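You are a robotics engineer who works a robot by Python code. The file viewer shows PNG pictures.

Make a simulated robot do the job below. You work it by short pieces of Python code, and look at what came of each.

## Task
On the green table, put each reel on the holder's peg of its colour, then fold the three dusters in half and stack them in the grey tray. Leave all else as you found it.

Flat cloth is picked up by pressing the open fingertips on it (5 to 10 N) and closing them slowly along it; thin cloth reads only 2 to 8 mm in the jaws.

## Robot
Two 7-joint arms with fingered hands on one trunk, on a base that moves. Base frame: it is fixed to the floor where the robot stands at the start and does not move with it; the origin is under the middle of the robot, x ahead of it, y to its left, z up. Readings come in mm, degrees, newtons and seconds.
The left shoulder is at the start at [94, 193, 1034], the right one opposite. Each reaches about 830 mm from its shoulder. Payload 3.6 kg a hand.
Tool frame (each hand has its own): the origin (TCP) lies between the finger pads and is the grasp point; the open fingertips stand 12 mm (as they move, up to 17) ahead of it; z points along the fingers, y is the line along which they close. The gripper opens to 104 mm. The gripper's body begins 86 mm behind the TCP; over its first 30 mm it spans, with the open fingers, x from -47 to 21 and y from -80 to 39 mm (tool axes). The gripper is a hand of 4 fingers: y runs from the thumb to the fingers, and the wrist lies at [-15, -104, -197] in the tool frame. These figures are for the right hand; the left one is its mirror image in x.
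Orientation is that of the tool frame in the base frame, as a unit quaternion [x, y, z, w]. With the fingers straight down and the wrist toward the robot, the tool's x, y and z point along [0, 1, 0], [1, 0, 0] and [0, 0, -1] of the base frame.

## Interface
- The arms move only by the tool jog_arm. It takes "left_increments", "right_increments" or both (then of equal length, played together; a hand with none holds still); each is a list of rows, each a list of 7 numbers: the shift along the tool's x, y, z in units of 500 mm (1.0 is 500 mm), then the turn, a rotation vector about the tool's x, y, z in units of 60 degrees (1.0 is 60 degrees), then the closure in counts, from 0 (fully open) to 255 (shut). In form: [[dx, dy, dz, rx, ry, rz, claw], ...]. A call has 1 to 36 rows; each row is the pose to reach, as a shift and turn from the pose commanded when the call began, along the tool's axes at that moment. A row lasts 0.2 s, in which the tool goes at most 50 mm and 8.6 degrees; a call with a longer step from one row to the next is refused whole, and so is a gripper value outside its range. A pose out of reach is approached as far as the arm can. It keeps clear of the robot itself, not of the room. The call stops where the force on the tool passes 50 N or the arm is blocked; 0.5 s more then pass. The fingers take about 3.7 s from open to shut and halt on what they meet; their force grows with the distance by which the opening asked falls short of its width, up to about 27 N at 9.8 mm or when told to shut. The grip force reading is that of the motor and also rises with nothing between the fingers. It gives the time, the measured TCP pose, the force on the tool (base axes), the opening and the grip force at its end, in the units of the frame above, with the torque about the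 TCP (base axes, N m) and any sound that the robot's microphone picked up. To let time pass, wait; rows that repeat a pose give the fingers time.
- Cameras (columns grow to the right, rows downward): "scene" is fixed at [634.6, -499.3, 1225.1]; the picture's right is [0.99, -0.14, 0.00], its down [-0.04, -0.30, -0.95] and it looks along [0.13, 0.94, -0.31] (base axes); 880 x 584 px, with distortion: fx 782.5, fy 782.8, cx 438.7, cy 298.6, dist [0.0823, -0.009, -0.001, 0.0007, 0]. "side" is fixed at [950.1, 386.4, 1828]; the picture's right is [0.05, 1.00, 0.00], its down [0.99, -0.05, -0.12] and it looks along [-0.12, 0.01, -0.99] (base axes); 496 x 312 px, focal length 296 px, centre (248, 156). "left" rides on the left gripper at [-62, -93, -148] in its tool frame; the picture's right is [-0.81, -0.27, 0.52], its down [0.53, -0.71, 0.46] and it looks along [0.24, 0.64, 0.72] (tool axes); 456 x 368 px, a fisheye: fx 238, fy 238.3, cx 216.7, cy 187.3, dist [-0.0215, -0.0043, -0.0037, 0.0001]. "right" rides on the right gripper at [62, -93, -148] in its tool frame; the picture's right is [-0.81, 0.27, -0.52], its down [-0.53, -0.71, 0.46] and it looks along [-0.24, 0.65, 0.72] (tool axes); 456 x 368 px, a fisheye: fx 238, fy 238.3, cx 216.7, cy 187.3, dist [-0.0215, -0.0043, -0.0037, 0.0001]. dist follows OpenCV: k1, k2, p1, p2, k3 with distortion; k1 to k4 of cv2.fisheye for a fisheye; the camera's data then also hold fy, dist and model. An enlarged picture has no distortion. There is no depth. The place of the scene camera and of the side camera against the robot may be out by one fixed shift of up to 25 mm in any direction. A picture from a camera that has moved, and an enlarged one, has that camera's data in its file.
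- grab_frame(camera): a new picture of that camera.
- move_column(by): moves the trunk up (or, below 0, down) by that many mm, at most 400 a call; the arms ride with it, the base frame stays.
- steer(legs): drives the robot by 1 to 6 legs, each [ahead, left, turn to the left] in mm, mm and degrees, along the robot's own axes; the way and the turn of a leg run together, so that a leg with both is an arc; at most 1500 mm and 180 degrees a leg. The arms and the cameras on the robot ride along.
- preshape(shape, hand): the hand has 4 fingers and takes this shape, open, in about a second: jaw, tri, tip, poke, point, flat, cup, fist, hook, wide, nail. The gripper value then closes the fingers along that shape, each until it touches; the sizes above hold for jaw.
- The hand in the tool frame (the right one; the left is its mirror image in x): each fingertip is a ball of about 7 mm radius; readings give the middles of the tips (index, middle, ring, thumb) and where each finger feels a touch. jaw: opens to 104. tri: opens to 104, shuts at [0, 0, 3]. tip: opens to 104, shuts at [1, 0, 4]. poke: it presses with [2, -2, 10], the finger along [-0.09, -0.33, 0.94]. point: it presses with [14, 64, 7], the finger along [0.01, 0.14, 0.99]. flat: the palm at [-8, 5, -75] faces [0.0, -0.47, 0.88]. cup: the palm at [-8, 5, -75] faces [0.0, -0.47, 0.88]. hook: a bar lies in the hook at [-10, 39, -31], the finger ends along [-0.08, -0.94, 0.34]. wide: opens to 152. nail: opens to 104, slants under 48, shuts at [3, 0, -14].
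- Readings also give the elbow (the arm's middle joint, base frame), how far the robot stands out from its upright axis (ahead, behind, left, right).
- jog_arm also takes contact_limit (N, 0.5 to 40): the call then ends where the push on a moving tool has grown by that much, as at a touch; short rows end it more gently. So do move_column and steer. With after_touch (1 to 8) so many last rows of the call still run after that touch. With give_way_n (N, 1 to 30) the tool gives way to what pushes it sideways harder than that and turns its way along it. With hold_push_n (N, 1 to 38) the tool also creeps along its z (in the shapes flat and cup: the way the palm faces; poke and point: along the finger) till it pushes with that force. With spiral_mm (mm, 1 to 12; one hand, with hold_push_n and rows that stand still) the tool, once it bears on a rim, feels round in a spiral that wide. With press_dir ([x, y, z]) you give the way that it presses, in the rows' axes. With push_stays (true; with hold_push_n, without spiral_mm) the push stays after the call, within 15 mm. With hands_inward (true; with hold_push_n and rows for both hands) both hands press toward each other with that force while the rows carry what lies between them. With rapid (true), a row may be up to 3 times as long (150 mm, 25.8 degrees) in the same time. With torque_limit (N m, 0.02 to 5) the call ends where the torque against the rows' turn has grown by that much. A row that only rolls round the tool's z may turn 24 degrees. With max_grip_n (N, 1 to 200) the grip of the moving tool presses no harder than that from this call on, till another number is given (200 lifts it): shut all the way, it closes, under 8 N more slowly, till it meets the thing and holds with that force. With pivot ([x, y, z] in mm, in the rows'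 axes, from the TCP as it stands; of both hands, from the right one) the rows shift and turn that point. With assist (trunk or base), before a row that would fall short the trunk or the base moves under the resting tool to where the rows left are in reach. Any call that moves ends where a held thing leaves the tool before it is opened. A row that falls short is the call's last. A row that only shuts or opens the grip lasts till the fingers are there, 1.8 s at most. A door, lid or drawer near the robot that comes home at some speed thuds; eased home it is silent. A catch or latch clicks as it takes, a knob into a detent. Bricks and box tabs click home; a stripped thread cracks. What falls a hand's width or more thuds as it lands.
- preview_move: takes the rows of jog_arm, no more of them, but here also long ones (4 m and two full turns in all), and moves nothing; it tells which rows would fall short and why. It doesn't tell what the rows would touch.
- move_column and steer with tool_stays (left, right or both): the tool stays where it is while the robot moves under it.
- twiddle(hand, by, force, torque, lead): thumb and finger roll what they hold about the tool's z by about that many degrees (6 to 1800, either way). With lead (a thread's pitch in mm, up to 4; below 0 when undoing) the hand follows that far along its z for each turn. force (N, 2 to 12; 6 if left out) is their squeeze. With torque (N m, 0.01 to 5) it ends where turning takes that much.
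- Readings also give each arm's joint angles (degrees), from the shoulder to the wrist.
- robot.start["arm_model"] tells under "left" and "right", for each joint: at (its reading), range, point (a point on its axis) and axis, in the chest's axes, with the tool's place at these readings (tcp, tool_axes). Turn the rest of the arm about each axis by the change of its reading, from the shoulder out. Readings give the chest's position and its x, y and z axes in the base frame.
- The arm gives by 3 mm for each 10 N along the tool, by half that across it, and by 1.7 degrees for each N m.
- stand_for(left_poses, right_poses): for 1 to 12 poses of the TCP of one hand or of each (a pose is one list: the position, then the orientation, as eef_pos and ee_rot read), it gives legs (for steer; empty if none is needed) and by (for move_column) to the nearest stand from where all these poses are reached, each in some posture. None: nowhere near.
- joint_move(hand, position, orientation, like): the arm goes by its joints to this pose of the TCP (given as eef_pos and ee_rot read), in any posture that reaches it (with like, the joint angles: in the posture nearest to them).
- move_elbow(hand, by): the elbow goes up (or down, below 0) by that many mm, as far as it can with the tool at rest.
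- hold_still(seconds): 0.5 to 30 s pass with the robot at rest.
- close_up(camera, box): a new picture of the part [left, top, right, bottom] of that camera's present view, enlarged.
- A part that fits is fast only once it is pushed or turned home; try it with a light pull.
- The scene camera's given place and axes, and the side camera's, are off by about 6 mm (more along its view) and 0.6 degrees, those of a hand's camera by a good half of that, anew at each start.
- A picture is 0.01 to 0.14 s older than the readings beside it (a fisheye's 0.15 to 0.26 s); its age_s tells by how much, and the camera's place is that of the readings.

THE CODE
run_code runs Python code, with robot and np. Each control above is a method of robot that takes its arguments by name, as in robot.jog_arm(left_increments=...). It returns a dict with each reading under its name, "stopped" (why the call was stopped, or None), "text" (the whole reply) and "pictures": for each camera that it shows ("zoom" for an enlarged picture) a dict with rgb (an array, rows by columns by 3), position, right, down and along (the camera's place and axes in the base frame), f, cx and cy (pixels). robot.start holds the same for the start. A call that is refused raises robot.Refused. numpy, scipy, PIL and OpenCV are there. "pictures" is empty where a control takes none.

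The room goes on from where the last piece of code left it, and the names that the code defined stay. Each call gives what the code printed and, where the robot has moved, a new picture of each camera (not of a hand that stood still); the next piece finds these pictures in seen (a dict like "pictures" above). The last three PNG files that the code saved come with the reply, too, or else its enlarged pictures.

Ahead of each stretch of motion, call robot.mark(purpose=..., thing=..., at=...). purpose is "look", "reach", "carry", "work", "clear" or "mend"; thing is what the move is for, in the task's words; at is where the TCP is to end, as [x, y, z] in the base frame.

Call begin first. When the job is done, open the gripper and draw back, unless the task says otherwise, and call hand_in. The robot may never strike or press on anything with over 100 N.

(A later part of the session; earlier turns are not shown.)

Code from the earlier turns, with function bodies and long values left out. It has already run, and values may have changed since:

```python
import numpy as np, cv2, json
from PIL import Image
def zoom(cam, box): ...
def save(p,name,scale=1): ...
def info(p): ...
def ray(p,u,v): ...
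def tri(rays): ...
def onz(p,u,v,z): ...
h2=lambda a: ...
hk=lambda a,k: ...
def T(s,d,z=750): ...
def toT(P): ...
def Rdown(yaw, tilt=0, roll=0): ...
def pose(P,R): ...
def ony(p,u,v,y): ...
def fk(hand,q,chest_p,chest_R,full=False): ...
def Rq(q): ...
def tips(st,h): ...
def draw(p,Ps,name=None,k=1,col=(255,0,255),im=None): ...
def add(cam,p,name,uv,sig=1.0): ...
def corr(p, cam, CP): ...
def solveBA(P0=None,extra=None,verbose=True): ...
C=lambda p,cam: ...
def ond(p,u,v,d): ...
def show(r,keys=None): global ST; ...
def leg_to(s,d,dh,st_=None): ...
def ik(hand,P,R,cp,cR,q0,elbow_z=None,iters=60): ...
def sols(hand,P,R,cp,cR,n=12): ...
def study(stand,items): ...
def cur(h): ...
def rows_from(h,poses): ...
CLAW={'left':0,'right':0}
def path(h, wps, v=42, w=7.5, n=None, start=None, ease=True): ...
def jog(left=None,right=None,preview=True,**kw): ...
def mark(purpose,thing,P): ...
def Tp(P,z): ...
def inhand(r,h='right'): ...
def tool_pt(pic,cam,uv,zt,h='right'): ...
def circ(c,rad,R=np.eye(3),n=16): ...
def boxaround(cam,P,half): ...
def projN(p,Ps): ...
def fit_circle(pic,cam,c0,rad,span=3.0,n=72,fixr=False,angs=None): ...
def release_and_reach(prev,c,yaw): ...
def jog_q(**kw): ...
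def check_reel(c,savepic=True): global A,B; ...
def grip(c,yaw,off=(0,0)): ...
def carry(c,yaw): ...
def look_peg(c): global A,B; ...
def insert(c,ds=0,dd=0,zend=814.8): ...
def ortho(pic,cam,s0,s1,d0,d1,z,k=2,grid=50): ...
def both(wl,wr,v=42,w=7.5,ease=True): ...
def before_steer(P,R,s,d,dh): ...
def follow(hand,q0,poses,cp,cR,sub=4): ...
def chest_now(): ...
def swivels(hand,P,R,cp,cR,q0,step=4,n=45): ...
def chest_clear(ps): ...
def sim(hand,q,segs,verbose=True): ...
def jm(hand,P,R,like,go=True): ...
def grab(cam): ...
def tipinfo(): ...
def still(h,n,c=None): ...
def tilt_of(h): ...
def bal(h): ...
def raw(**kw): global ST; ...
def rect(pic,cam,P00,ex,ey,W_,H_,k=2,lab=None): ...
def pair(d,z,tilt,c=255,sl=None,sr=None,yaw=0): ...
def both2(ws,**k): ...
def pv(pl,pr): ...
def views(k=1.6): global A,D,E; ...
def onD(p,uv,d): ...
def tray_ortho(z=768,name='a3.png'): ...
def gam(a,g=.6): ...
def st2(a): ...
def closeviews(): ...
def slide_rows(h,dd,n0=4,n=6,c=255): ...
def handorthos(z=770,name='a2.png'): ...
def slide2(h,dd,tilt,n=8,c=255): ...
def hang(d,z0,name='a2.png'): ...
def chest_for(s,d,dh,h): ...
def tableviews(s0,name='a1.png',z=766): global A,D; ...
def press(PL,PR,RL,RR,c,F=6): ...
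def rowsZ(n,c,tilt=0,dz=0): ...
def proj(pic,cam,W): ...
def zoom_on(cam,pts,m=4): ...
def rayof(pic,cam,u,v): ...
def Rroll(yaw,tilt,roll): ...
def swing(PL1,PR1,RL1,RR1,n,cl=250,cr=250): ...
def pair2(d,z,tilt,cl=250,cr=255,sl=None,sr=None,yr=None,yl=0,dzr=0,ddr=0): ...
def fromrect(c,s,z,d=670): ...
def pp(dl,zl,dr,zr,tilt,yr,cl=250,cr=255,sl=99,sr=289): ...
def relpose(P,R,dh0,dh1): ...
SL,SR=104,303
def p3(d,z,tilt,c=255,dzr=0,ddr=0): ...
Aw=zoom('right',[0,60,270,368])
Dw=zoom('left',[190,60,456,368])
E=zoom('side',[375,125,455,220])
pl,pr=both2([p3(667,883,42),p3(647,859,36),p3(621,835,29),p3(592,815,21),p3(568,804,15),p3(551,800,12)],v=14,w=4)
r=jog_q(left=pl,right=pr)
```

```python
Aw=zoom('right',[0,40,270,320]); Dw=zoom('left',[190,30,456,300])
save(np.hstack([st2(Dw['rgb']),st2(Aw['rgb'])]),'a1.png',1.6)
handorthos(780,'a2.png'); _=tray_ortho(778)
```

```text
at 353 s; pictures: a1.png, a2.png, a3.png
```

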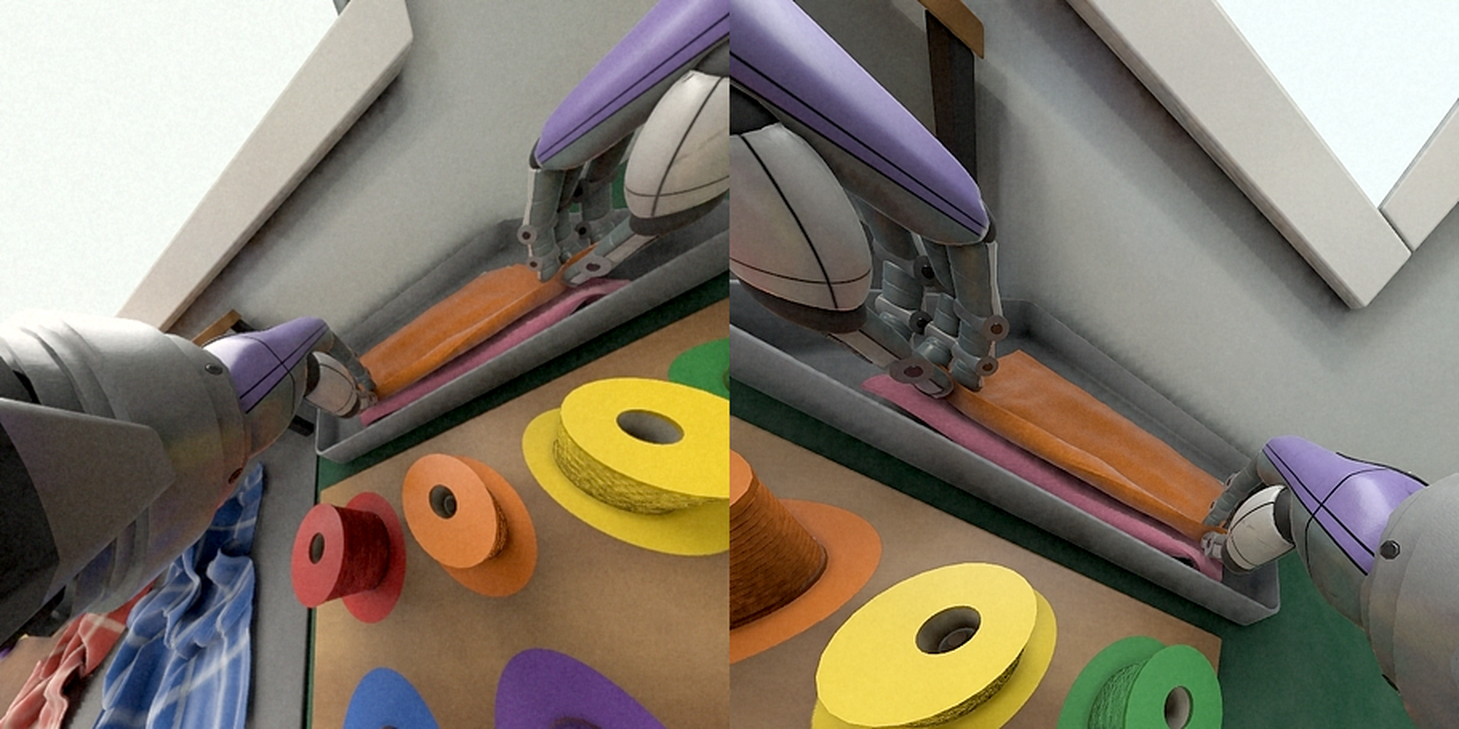

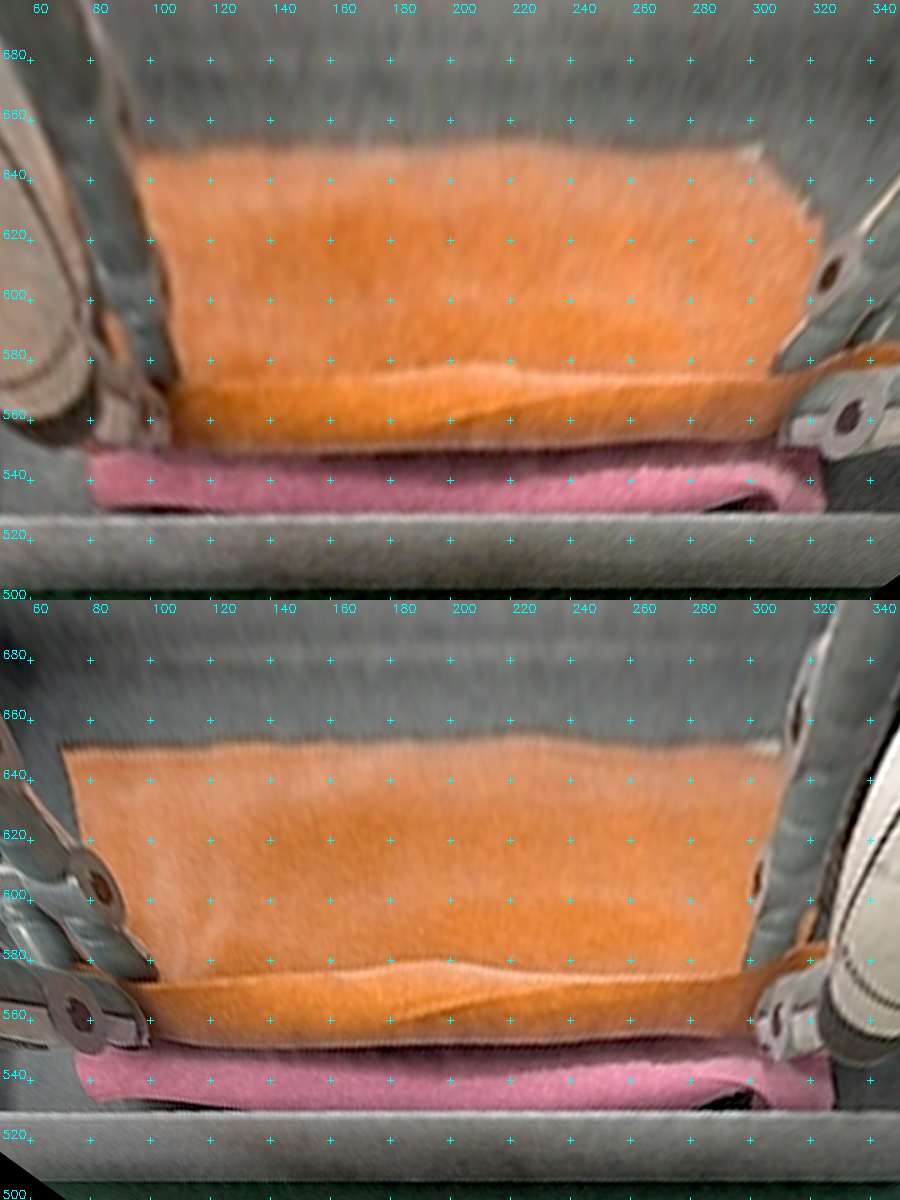

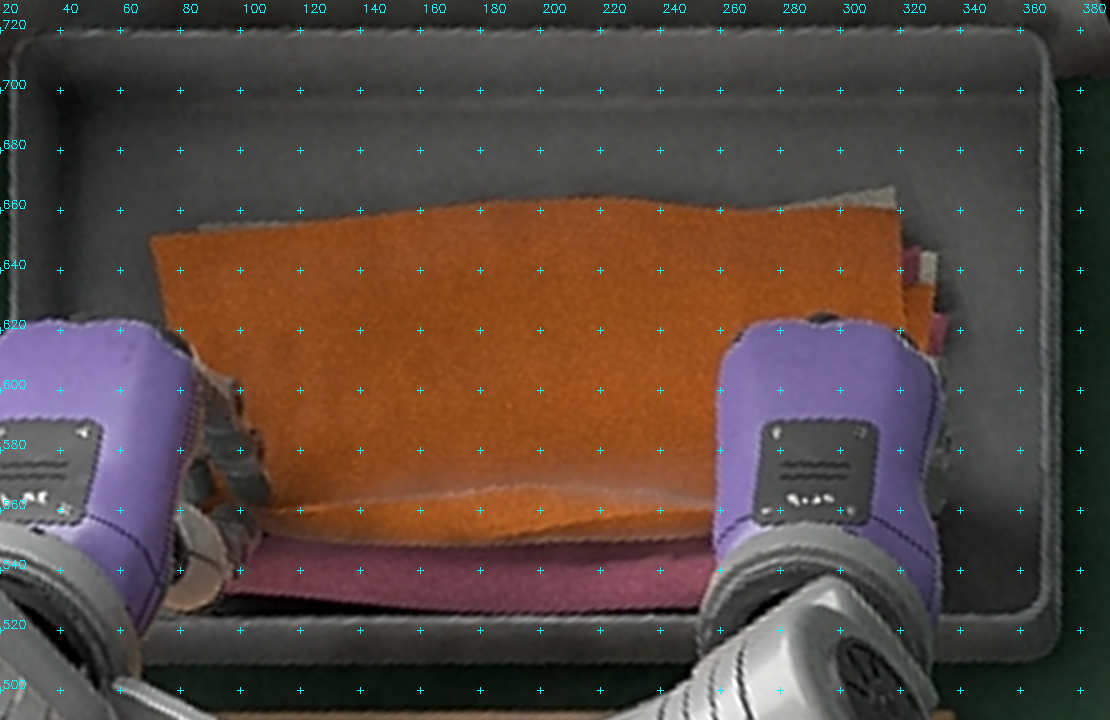

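```python
print(CLAW)
for h in ('left','right'):
    print(h, cur(h))
```

```text
{'left': np.float64(255.0), 'right': np.float64(255.0)}
left (array([819.6, 960.9, 799.8]), array([[-0.9,  0.4,  0.1],
       [ 0.5,  0.9,  0.2],
       [-0. ,  0.2, -1. ]]))
right (array([998.1, 870.6, 798.8]), array([[-0.9,  0.4,  0.1],
       [ 0.5,  0.9,  0.2],
       [-0. ,  0.2, -1. ]]))
at 353 s; pictures: none, as the robot has not moved
```

```python
E=tray_ortho(778)
handorthos(778)
A=zoom('scene',[300,250,700,520]) if False else None
```

```text
at 353 s; pictures: a3.png, a2.png
```

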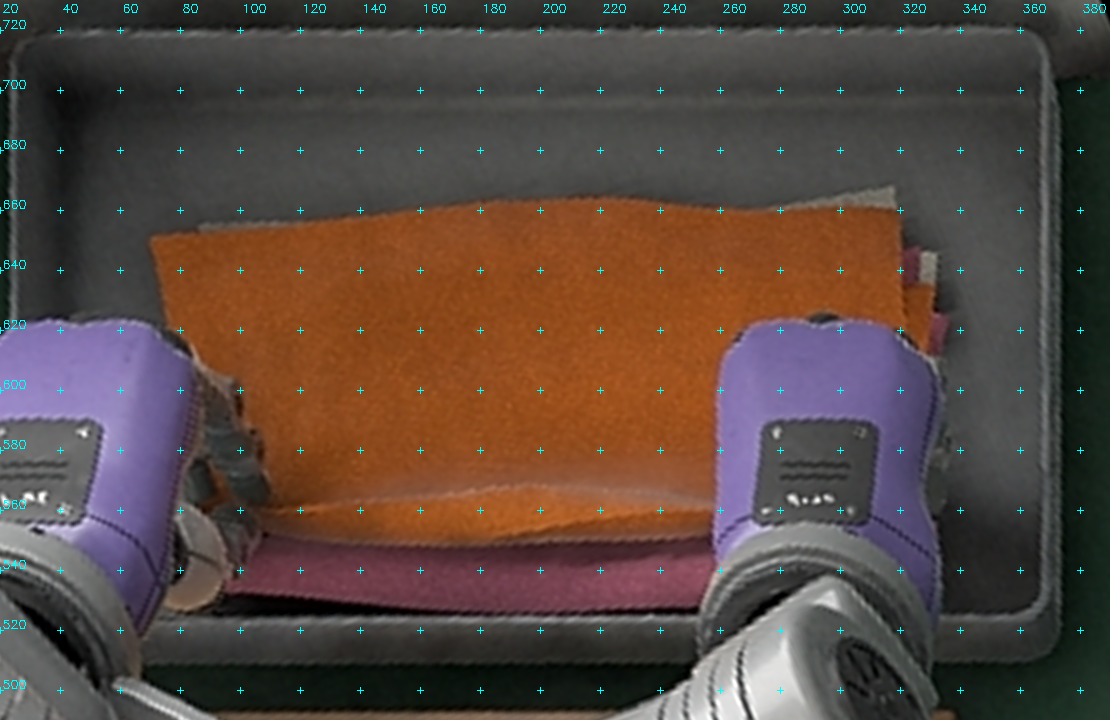

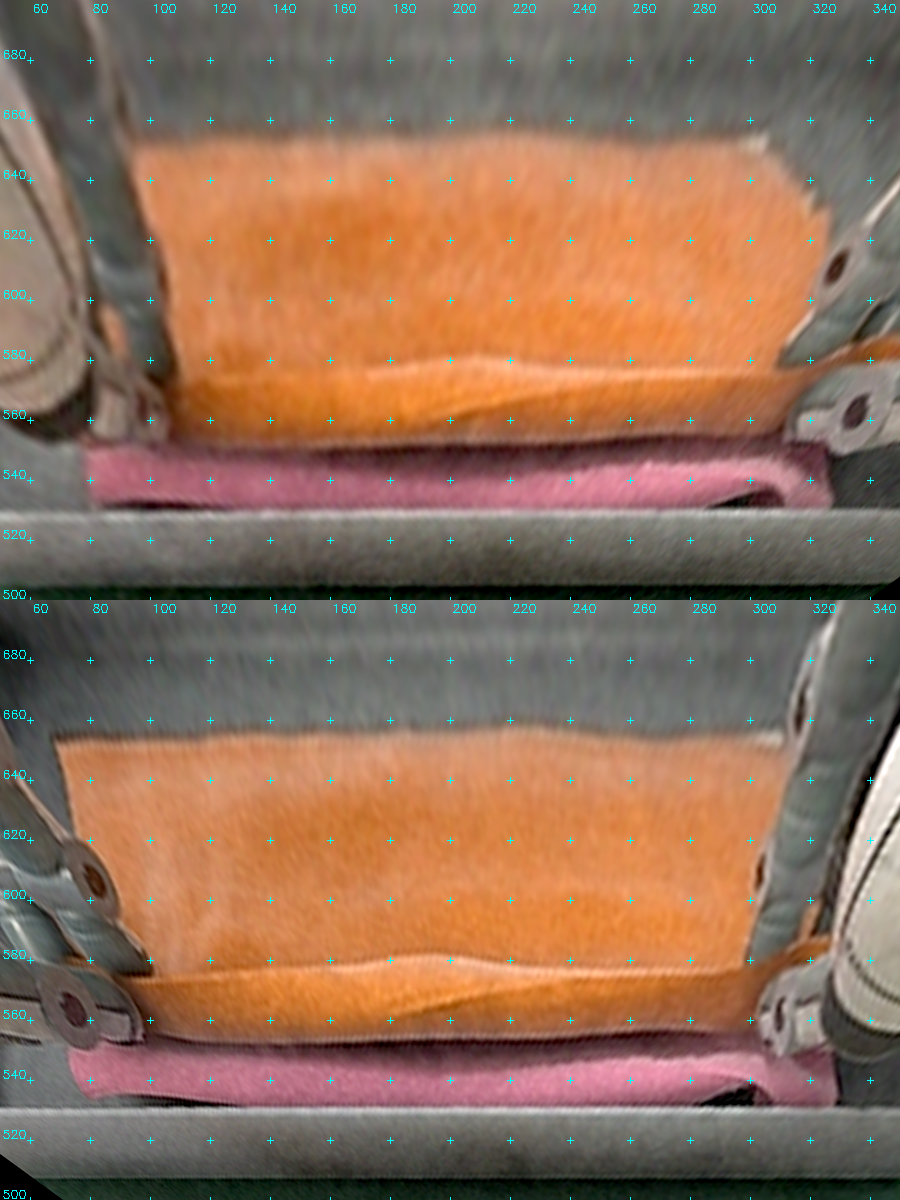

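```python
mark('clear','orange duster',T(104,515,895))
def q(d,z,tilt,c): return pp(d,z,d,z,tilt,0,c,c,104,303)
L=[];R_=[]
for c in (240,226,212,198):
    a,b=q(551,799.5,12,c); L.append(a); R_.append(b)
wp=[q(551,816,12,196),q(543,848,12,190),q(515,895,12,170)]
Ls=path('left',[w[0] for w in wp],start=L[-1],n=5); Rs=path('right',[w[1] for w in wp],start=R_[-1],n=5)
r=jog_q(left=L+Ls,right=R_+Rs)
E=tray_ortho(778); handorthos(778)
```

```text
left T [104.3 515.  894.8] F [0.0, -0.2, -0.5] w 34.7 gf 0.2 elb [-129.  187. 1011.] stop: None []
right T [303.3 515.1 895.8] F [0.3, -0.2, 0.3] w 35.3 gf 0.2 elb [465. 175. 910.] stop: None []
at 356 s; pictures: scene, right, left, side, a3.png, a2.png
```

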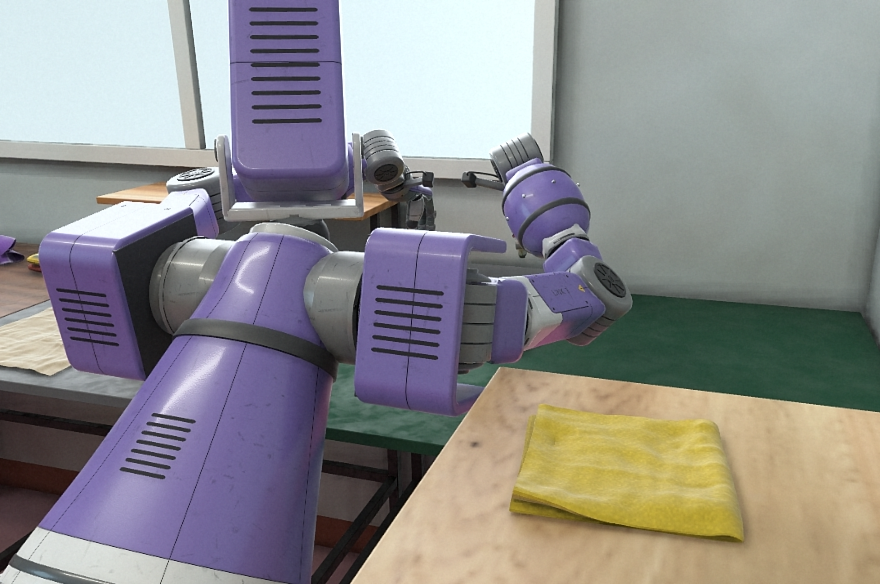

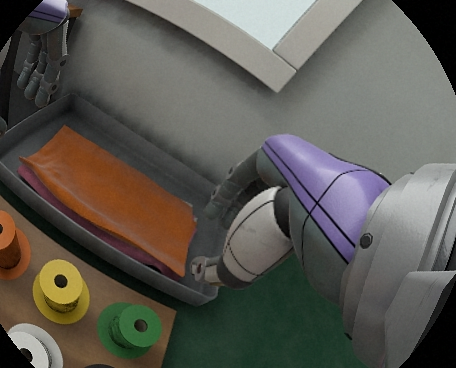

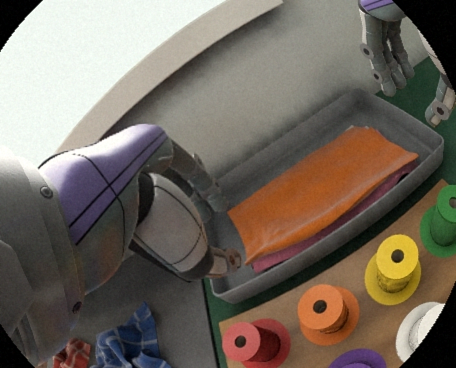

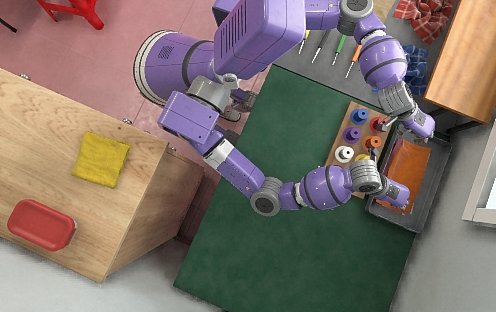

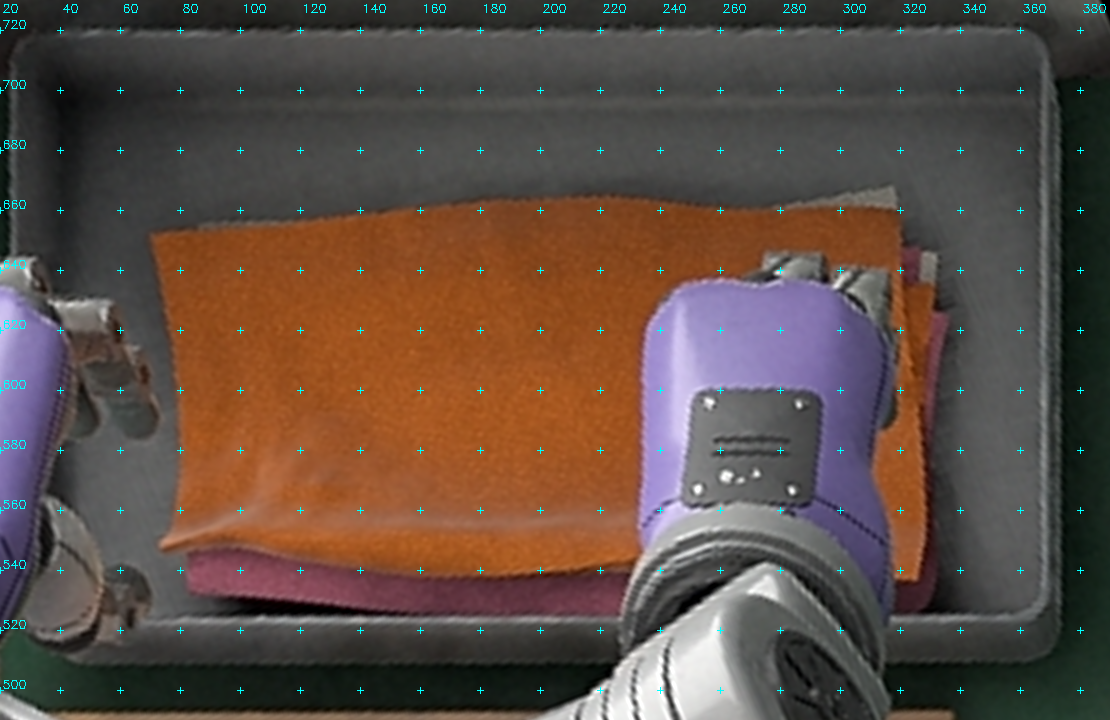

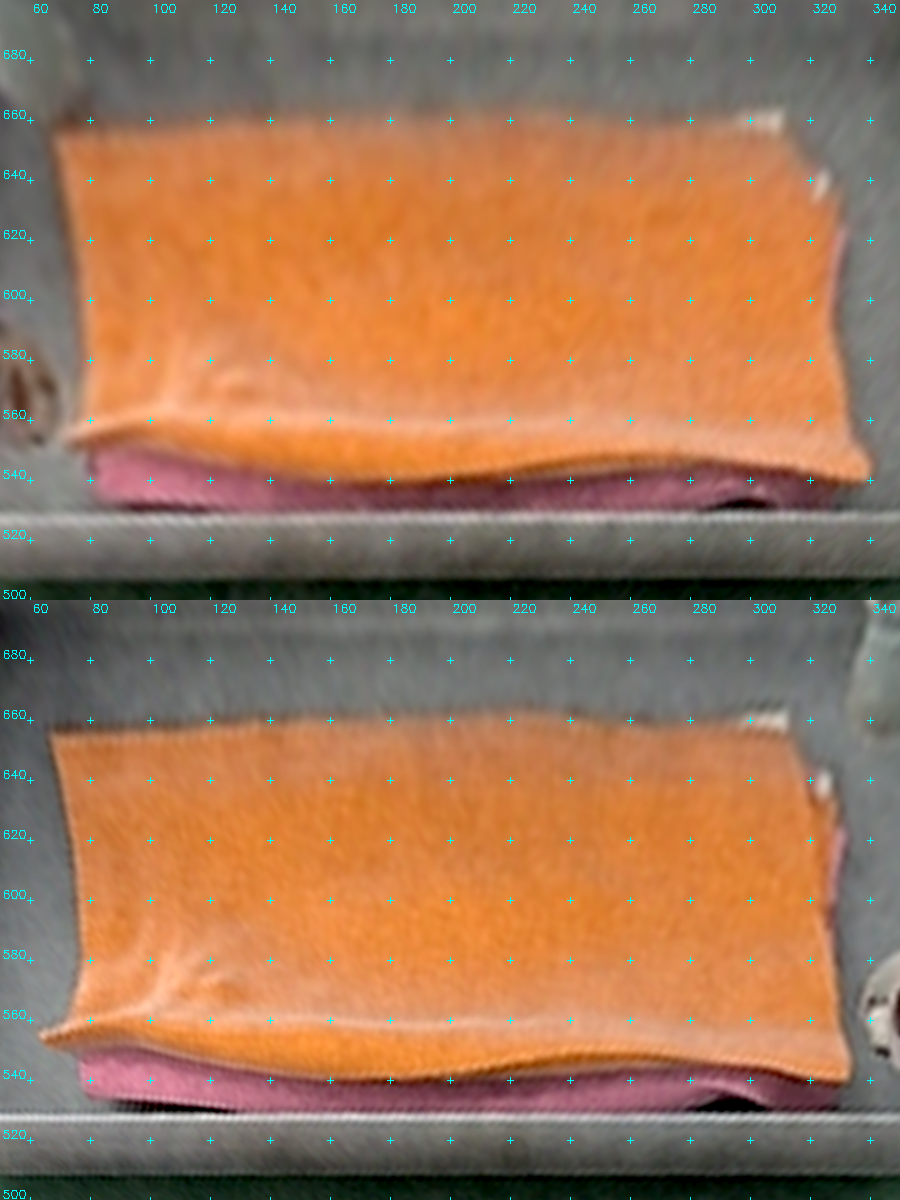

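```python
Aw=zoom('right',[0,100,230,310]); Dw=zoom('left',[200,90,456,320])
Image.fromarray(Aw['rgb']).save('a1.png'); Image.fromarray(Dw['rgb']).save('a2.png')
print(Aw['rgb'].shape,Dw['rgb'].shape)
```

```text
(456, 456, 3) (456, 456, 3)
at 356 s; pictures: a1.png, a2.png
```

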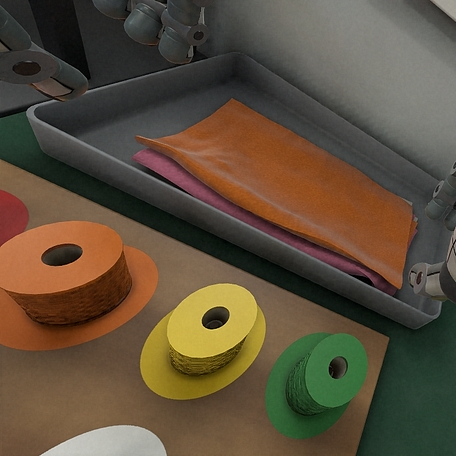

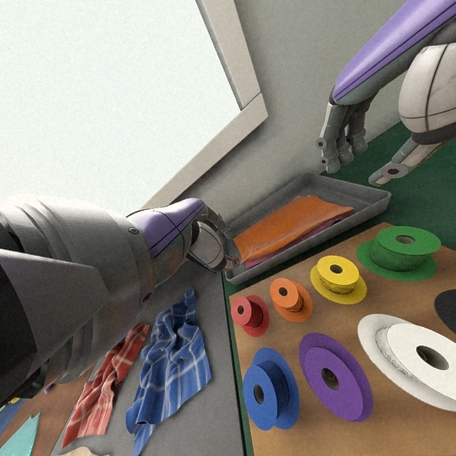

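```python
Z1=zoom('right',[10,115,100,205]); Z2=zoom('right',[130,195,220,290]); Z3=zoom('left',[215,190,305,285]); Z4=zoom('left',[335,115,430,205])
def up(z): return cv2.resize(st2(z['rgb']),(640,640),interpolation=cv2.INTER_CUBIC)
Image.fromarray(np.vstack([np.hstack([up(Z1),up(Z2)]),np.hstack([up(Z3),up(Z4)])])).save('a1.png')
print([z['rgb'].shape for z in (Z1,Z2,Z3,Z4)])
```

```text
[(456, 456, 3), (456, 456, 3), (456, 456, 3), (456, 456, 3)]
at 356 s; pictures: a1.png
```

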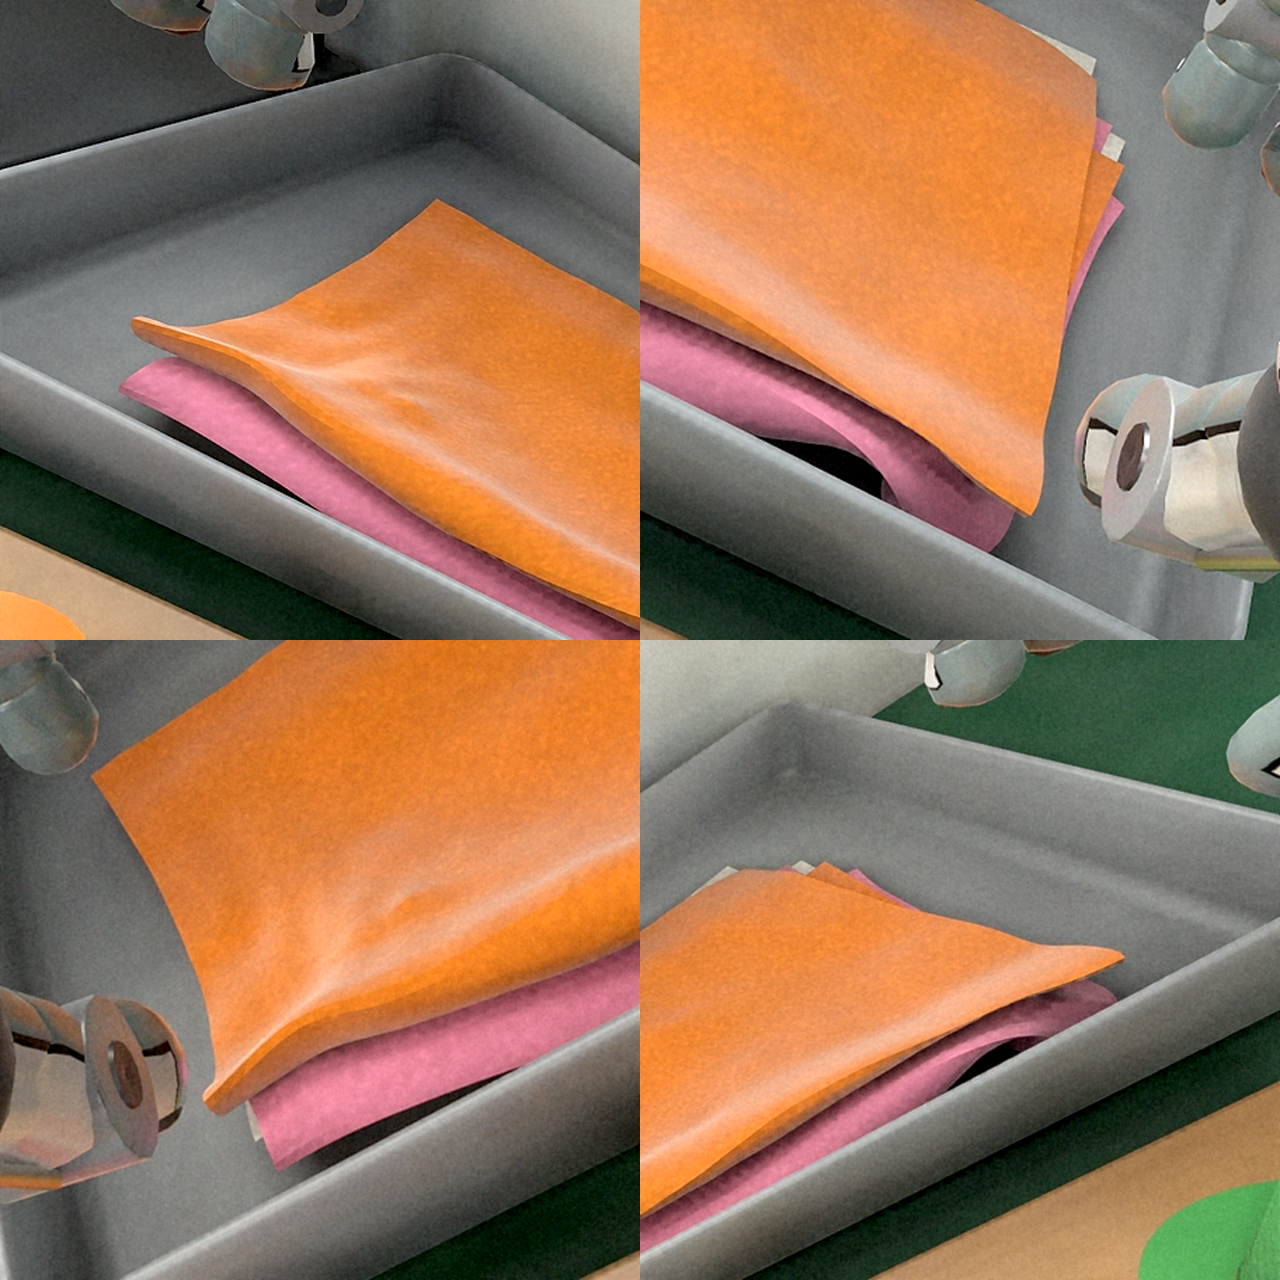

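```python
k=456/640
def t2(za,a,zb,b):
    P,e=tri([rayof(za,'right',a[0]*k,a[1]*k),rayof(zb,'left',b[0]*k,b[1]*k)]); return toT(P).round(1),e
print('L fold',t2(Z1,(137,322),Z3,(212,460)))
print('R fold',t2(Z2,(390,513),Z4,(484,318)))
print('L far',t2(Z1,(437,199),Z3,(92,136)))
print('R top',t2(Z2,(456,78),Z4,(130,232)))
print('R bot',t2(Z2,(484,167),Z4,(183,222)))
print('pink R',t2(Z2,(484,207),Z4,(215,228)))
print('pink L fold',t2(Z1,(120,388),Z3,(278,528)))
```

```text
L fold (array([ 83.1, 536.6, 802.5]), [0.8, 0.8])
R fold (array([327. , 529.9, 794.1]), [0.7, 0.7])
L far (array([ 69.3, 652. , 779.1]), [0.7, 0.7])
R top (array([311.5, 640.2, 787.6]), [4.1, 4.1])
R bot (array([331.5, 638.6, 773.2]), [0.1, 0.1])
pink R (array([335. , 627.7, 772.4]), [0.0, 0.0])
pink L fold (array([ 85.3, 528.8, 786.1]), [0.9, 0.9])
at 356 s; pictures: none, as the robot has not moved
```

```python
wp=[pp(450,925,450,925,12,0,90,90,90,315),pp(370,945,370,945,12,0,0,0,70,335)]
Ls,Rs=both2(wp,v=24)
print(len(Ls),[round(x[2]) for x in Ls])
p=robot.preview_move(left_increments=rows_from('left',Ls),right_increments=rows_from('right',Rs)); print(p['text'])
print(toT(ST['chest position']))
```

```text
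9 [159, 136, 113, 90, 68, 46, 24, 8, 0]
every row is in reach
left fingertips at the last pose, as now bent (base frame): [[725.0, 834.0, 947.0], [710.0, 841.0, 947.0], [696.0, 849.0, 951.0], [698.0, 793.0, 938.0]]
right fingertips at the last pose, as now bent (base frame): [[949.0, 719.0, 946.0], [964.0, 712.0, 946.0], [979.0, 704.0, 950.0], [932.0, 674.0, 937.0]]
[ 174.8 -124.6  984.8]
at 356 s; pictures: scene, side
```

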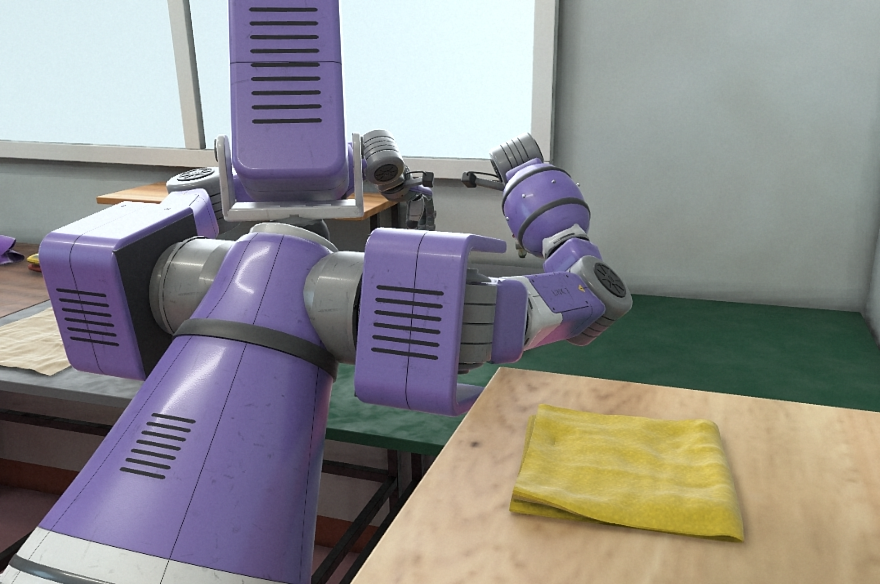

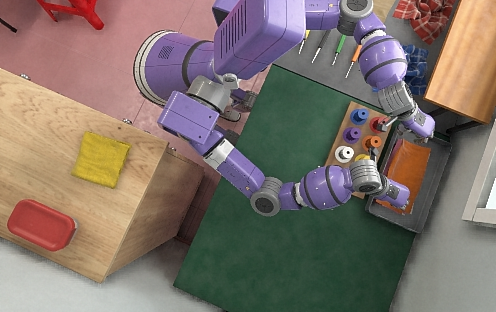

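```python
mark('clear','dusters in the grey tray',T(335,370,945))
Ls,Rs=both2(wp,v=17)
print(len(Ls))
r=jog_q(left=Ls,right=Rs)
E=tray_ortho(778)
H=zoom('side',[315,90,460,240]); Image.fromarray(cv2.resize(H['rgb'],None,fx=2,fy=2,interpolation=cv2.INTER_CUBIC)).save('a2.png')
```

```text
11
left T [ 71.  369.9 946. ] F [0.1, 0.2, -0.1] w 102.9 gf 0.0 elb [-206.  138. 1039.] stop: None []
right T [334.9 369.9 944.9] F [-0.2, -0.2, 0.1] w 101.7 gf 0.0 elb [545. 138. 923.] stop: None []
at 358 s; pictures: scene, right, left, side, a3.png, a2.png
```

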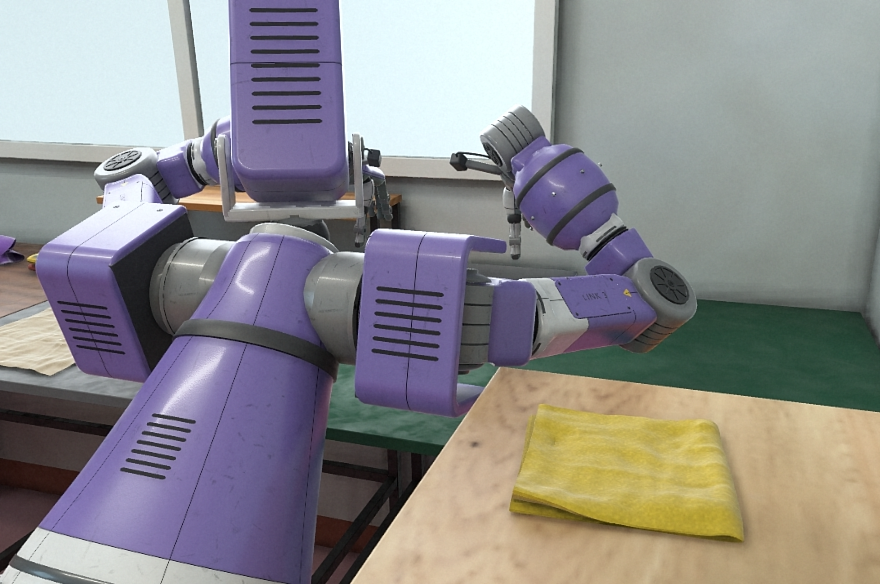

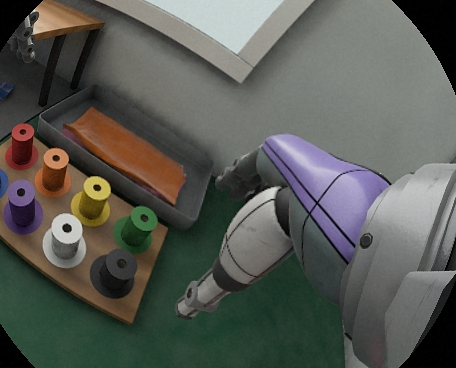

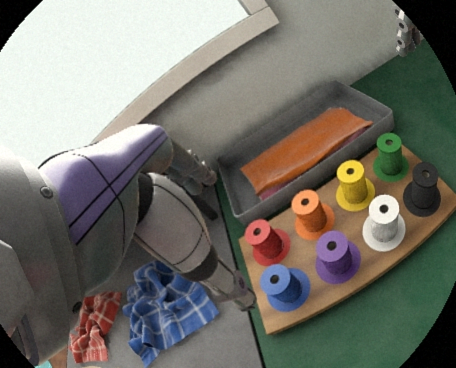

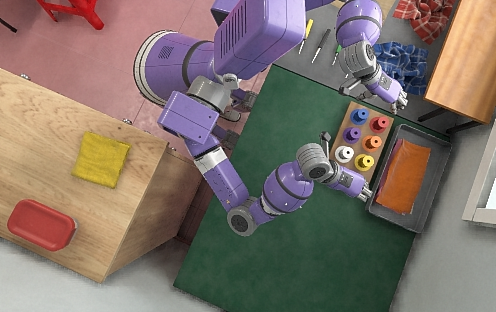

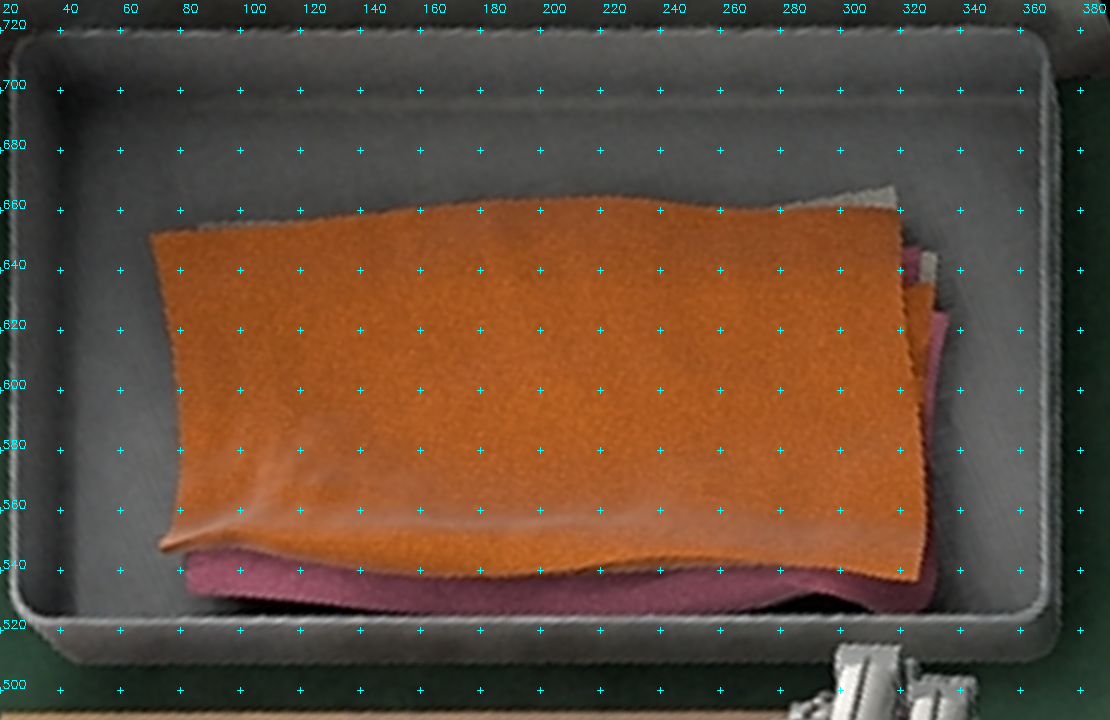

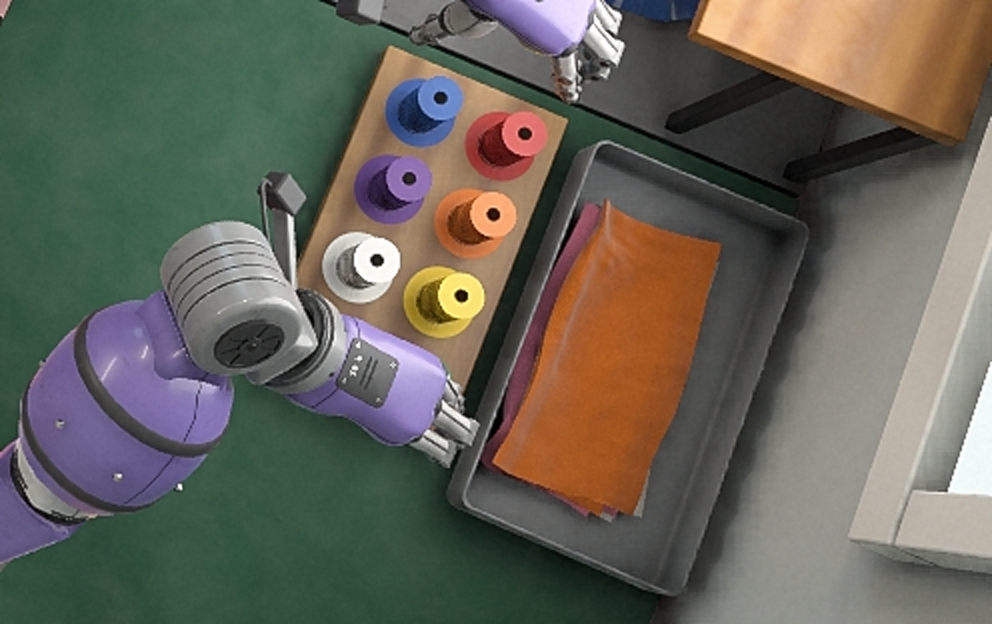

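```python
S0=robot.start['pictures']
a=np.asarray(S0['side']['rgb']).astype(np.uint8); b=np.asarray(grab('side')['rgb']).astype(np.uint8)
d=np.clip(np.abs(cv2.GaussianBlur(a,(3,3),0).astype(int)-cv2.GaussianBlur(b,(3,3),0).astype(int))*3,0,255).astype(np.uint8)
u=lambda x: cv2.resize(x,None,fx=1.6,fy=1.6,interpolation=cv2.INTER_CUBIC)
Image.fromarray(np.vstack([u(a),u(b),u(d)])).save('a1.png')
a=np.asarray(S0['scene']['rgb']).astype(np.uint8); b=np.asarray(grab('scene')['rgb']).astype(np.uint8)
Image.fromarray(np.vstack([a,b])).save('a2.png')
Z1=zoom('left',[235,170,365,320]); Z2=zoom('left',[330,120,450,260])
Image.fromarray(np.hstack([up(Z1),up(Z2)])).save('a3.png')
```

```text
at 358 s; pictures: a1.png, a2.png, a3.png
```

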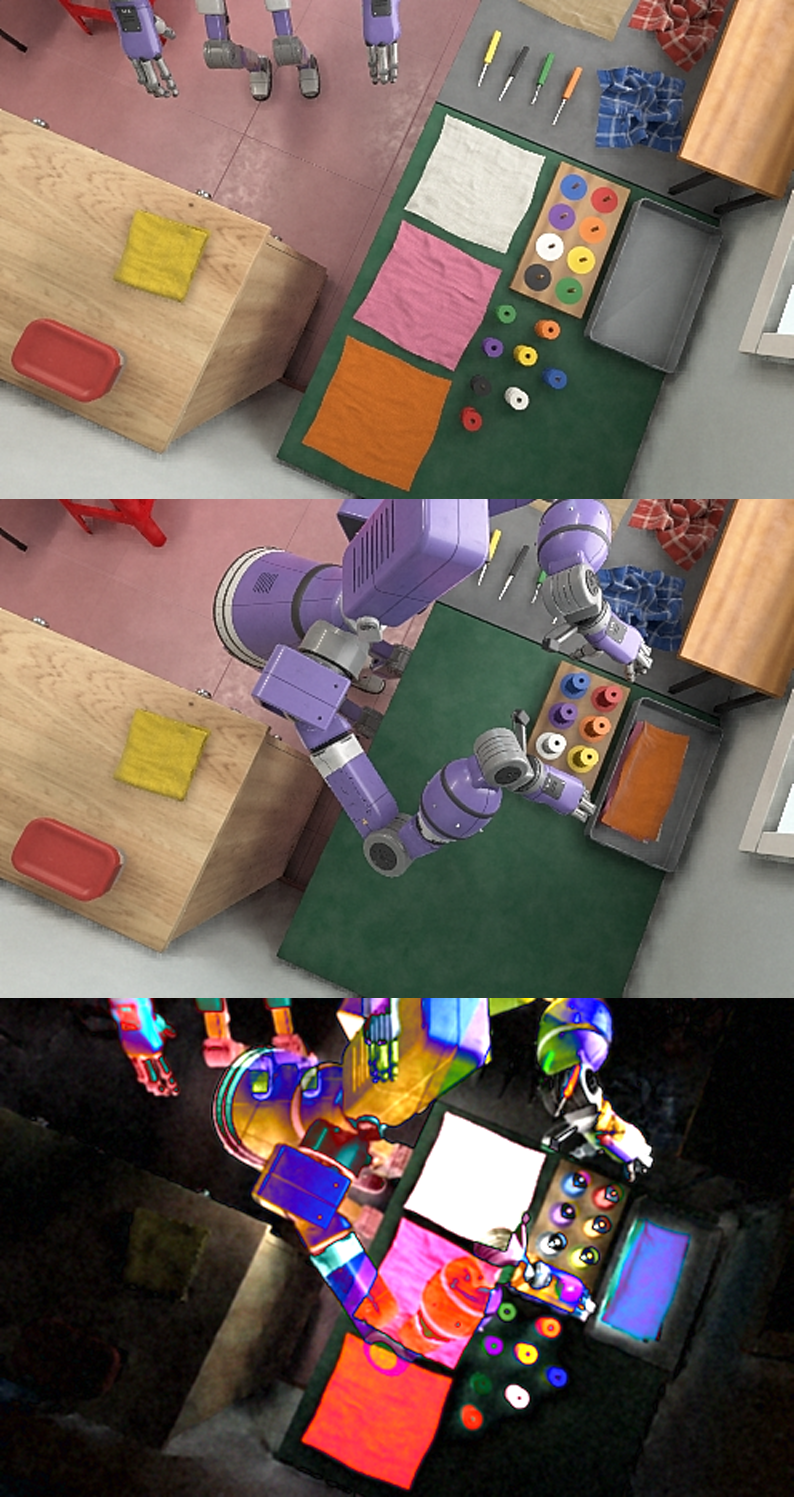

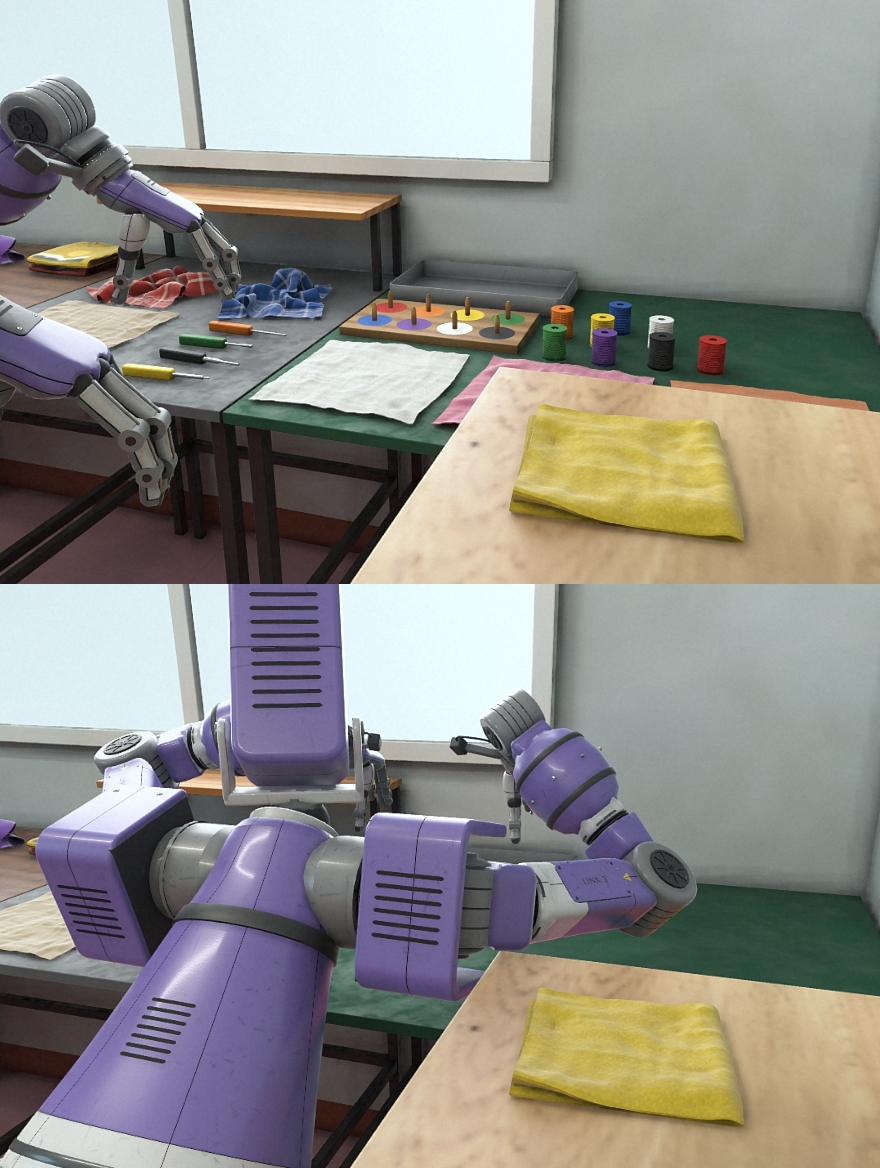

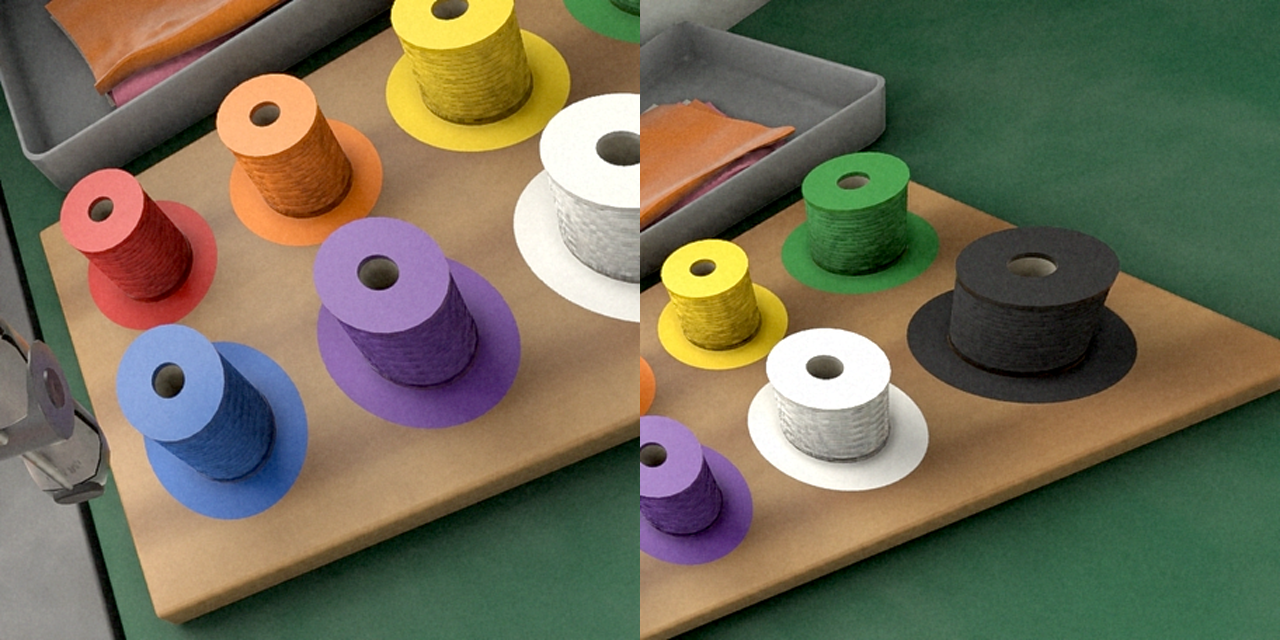

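Request:
hand_in()

```text
Handed in.
```

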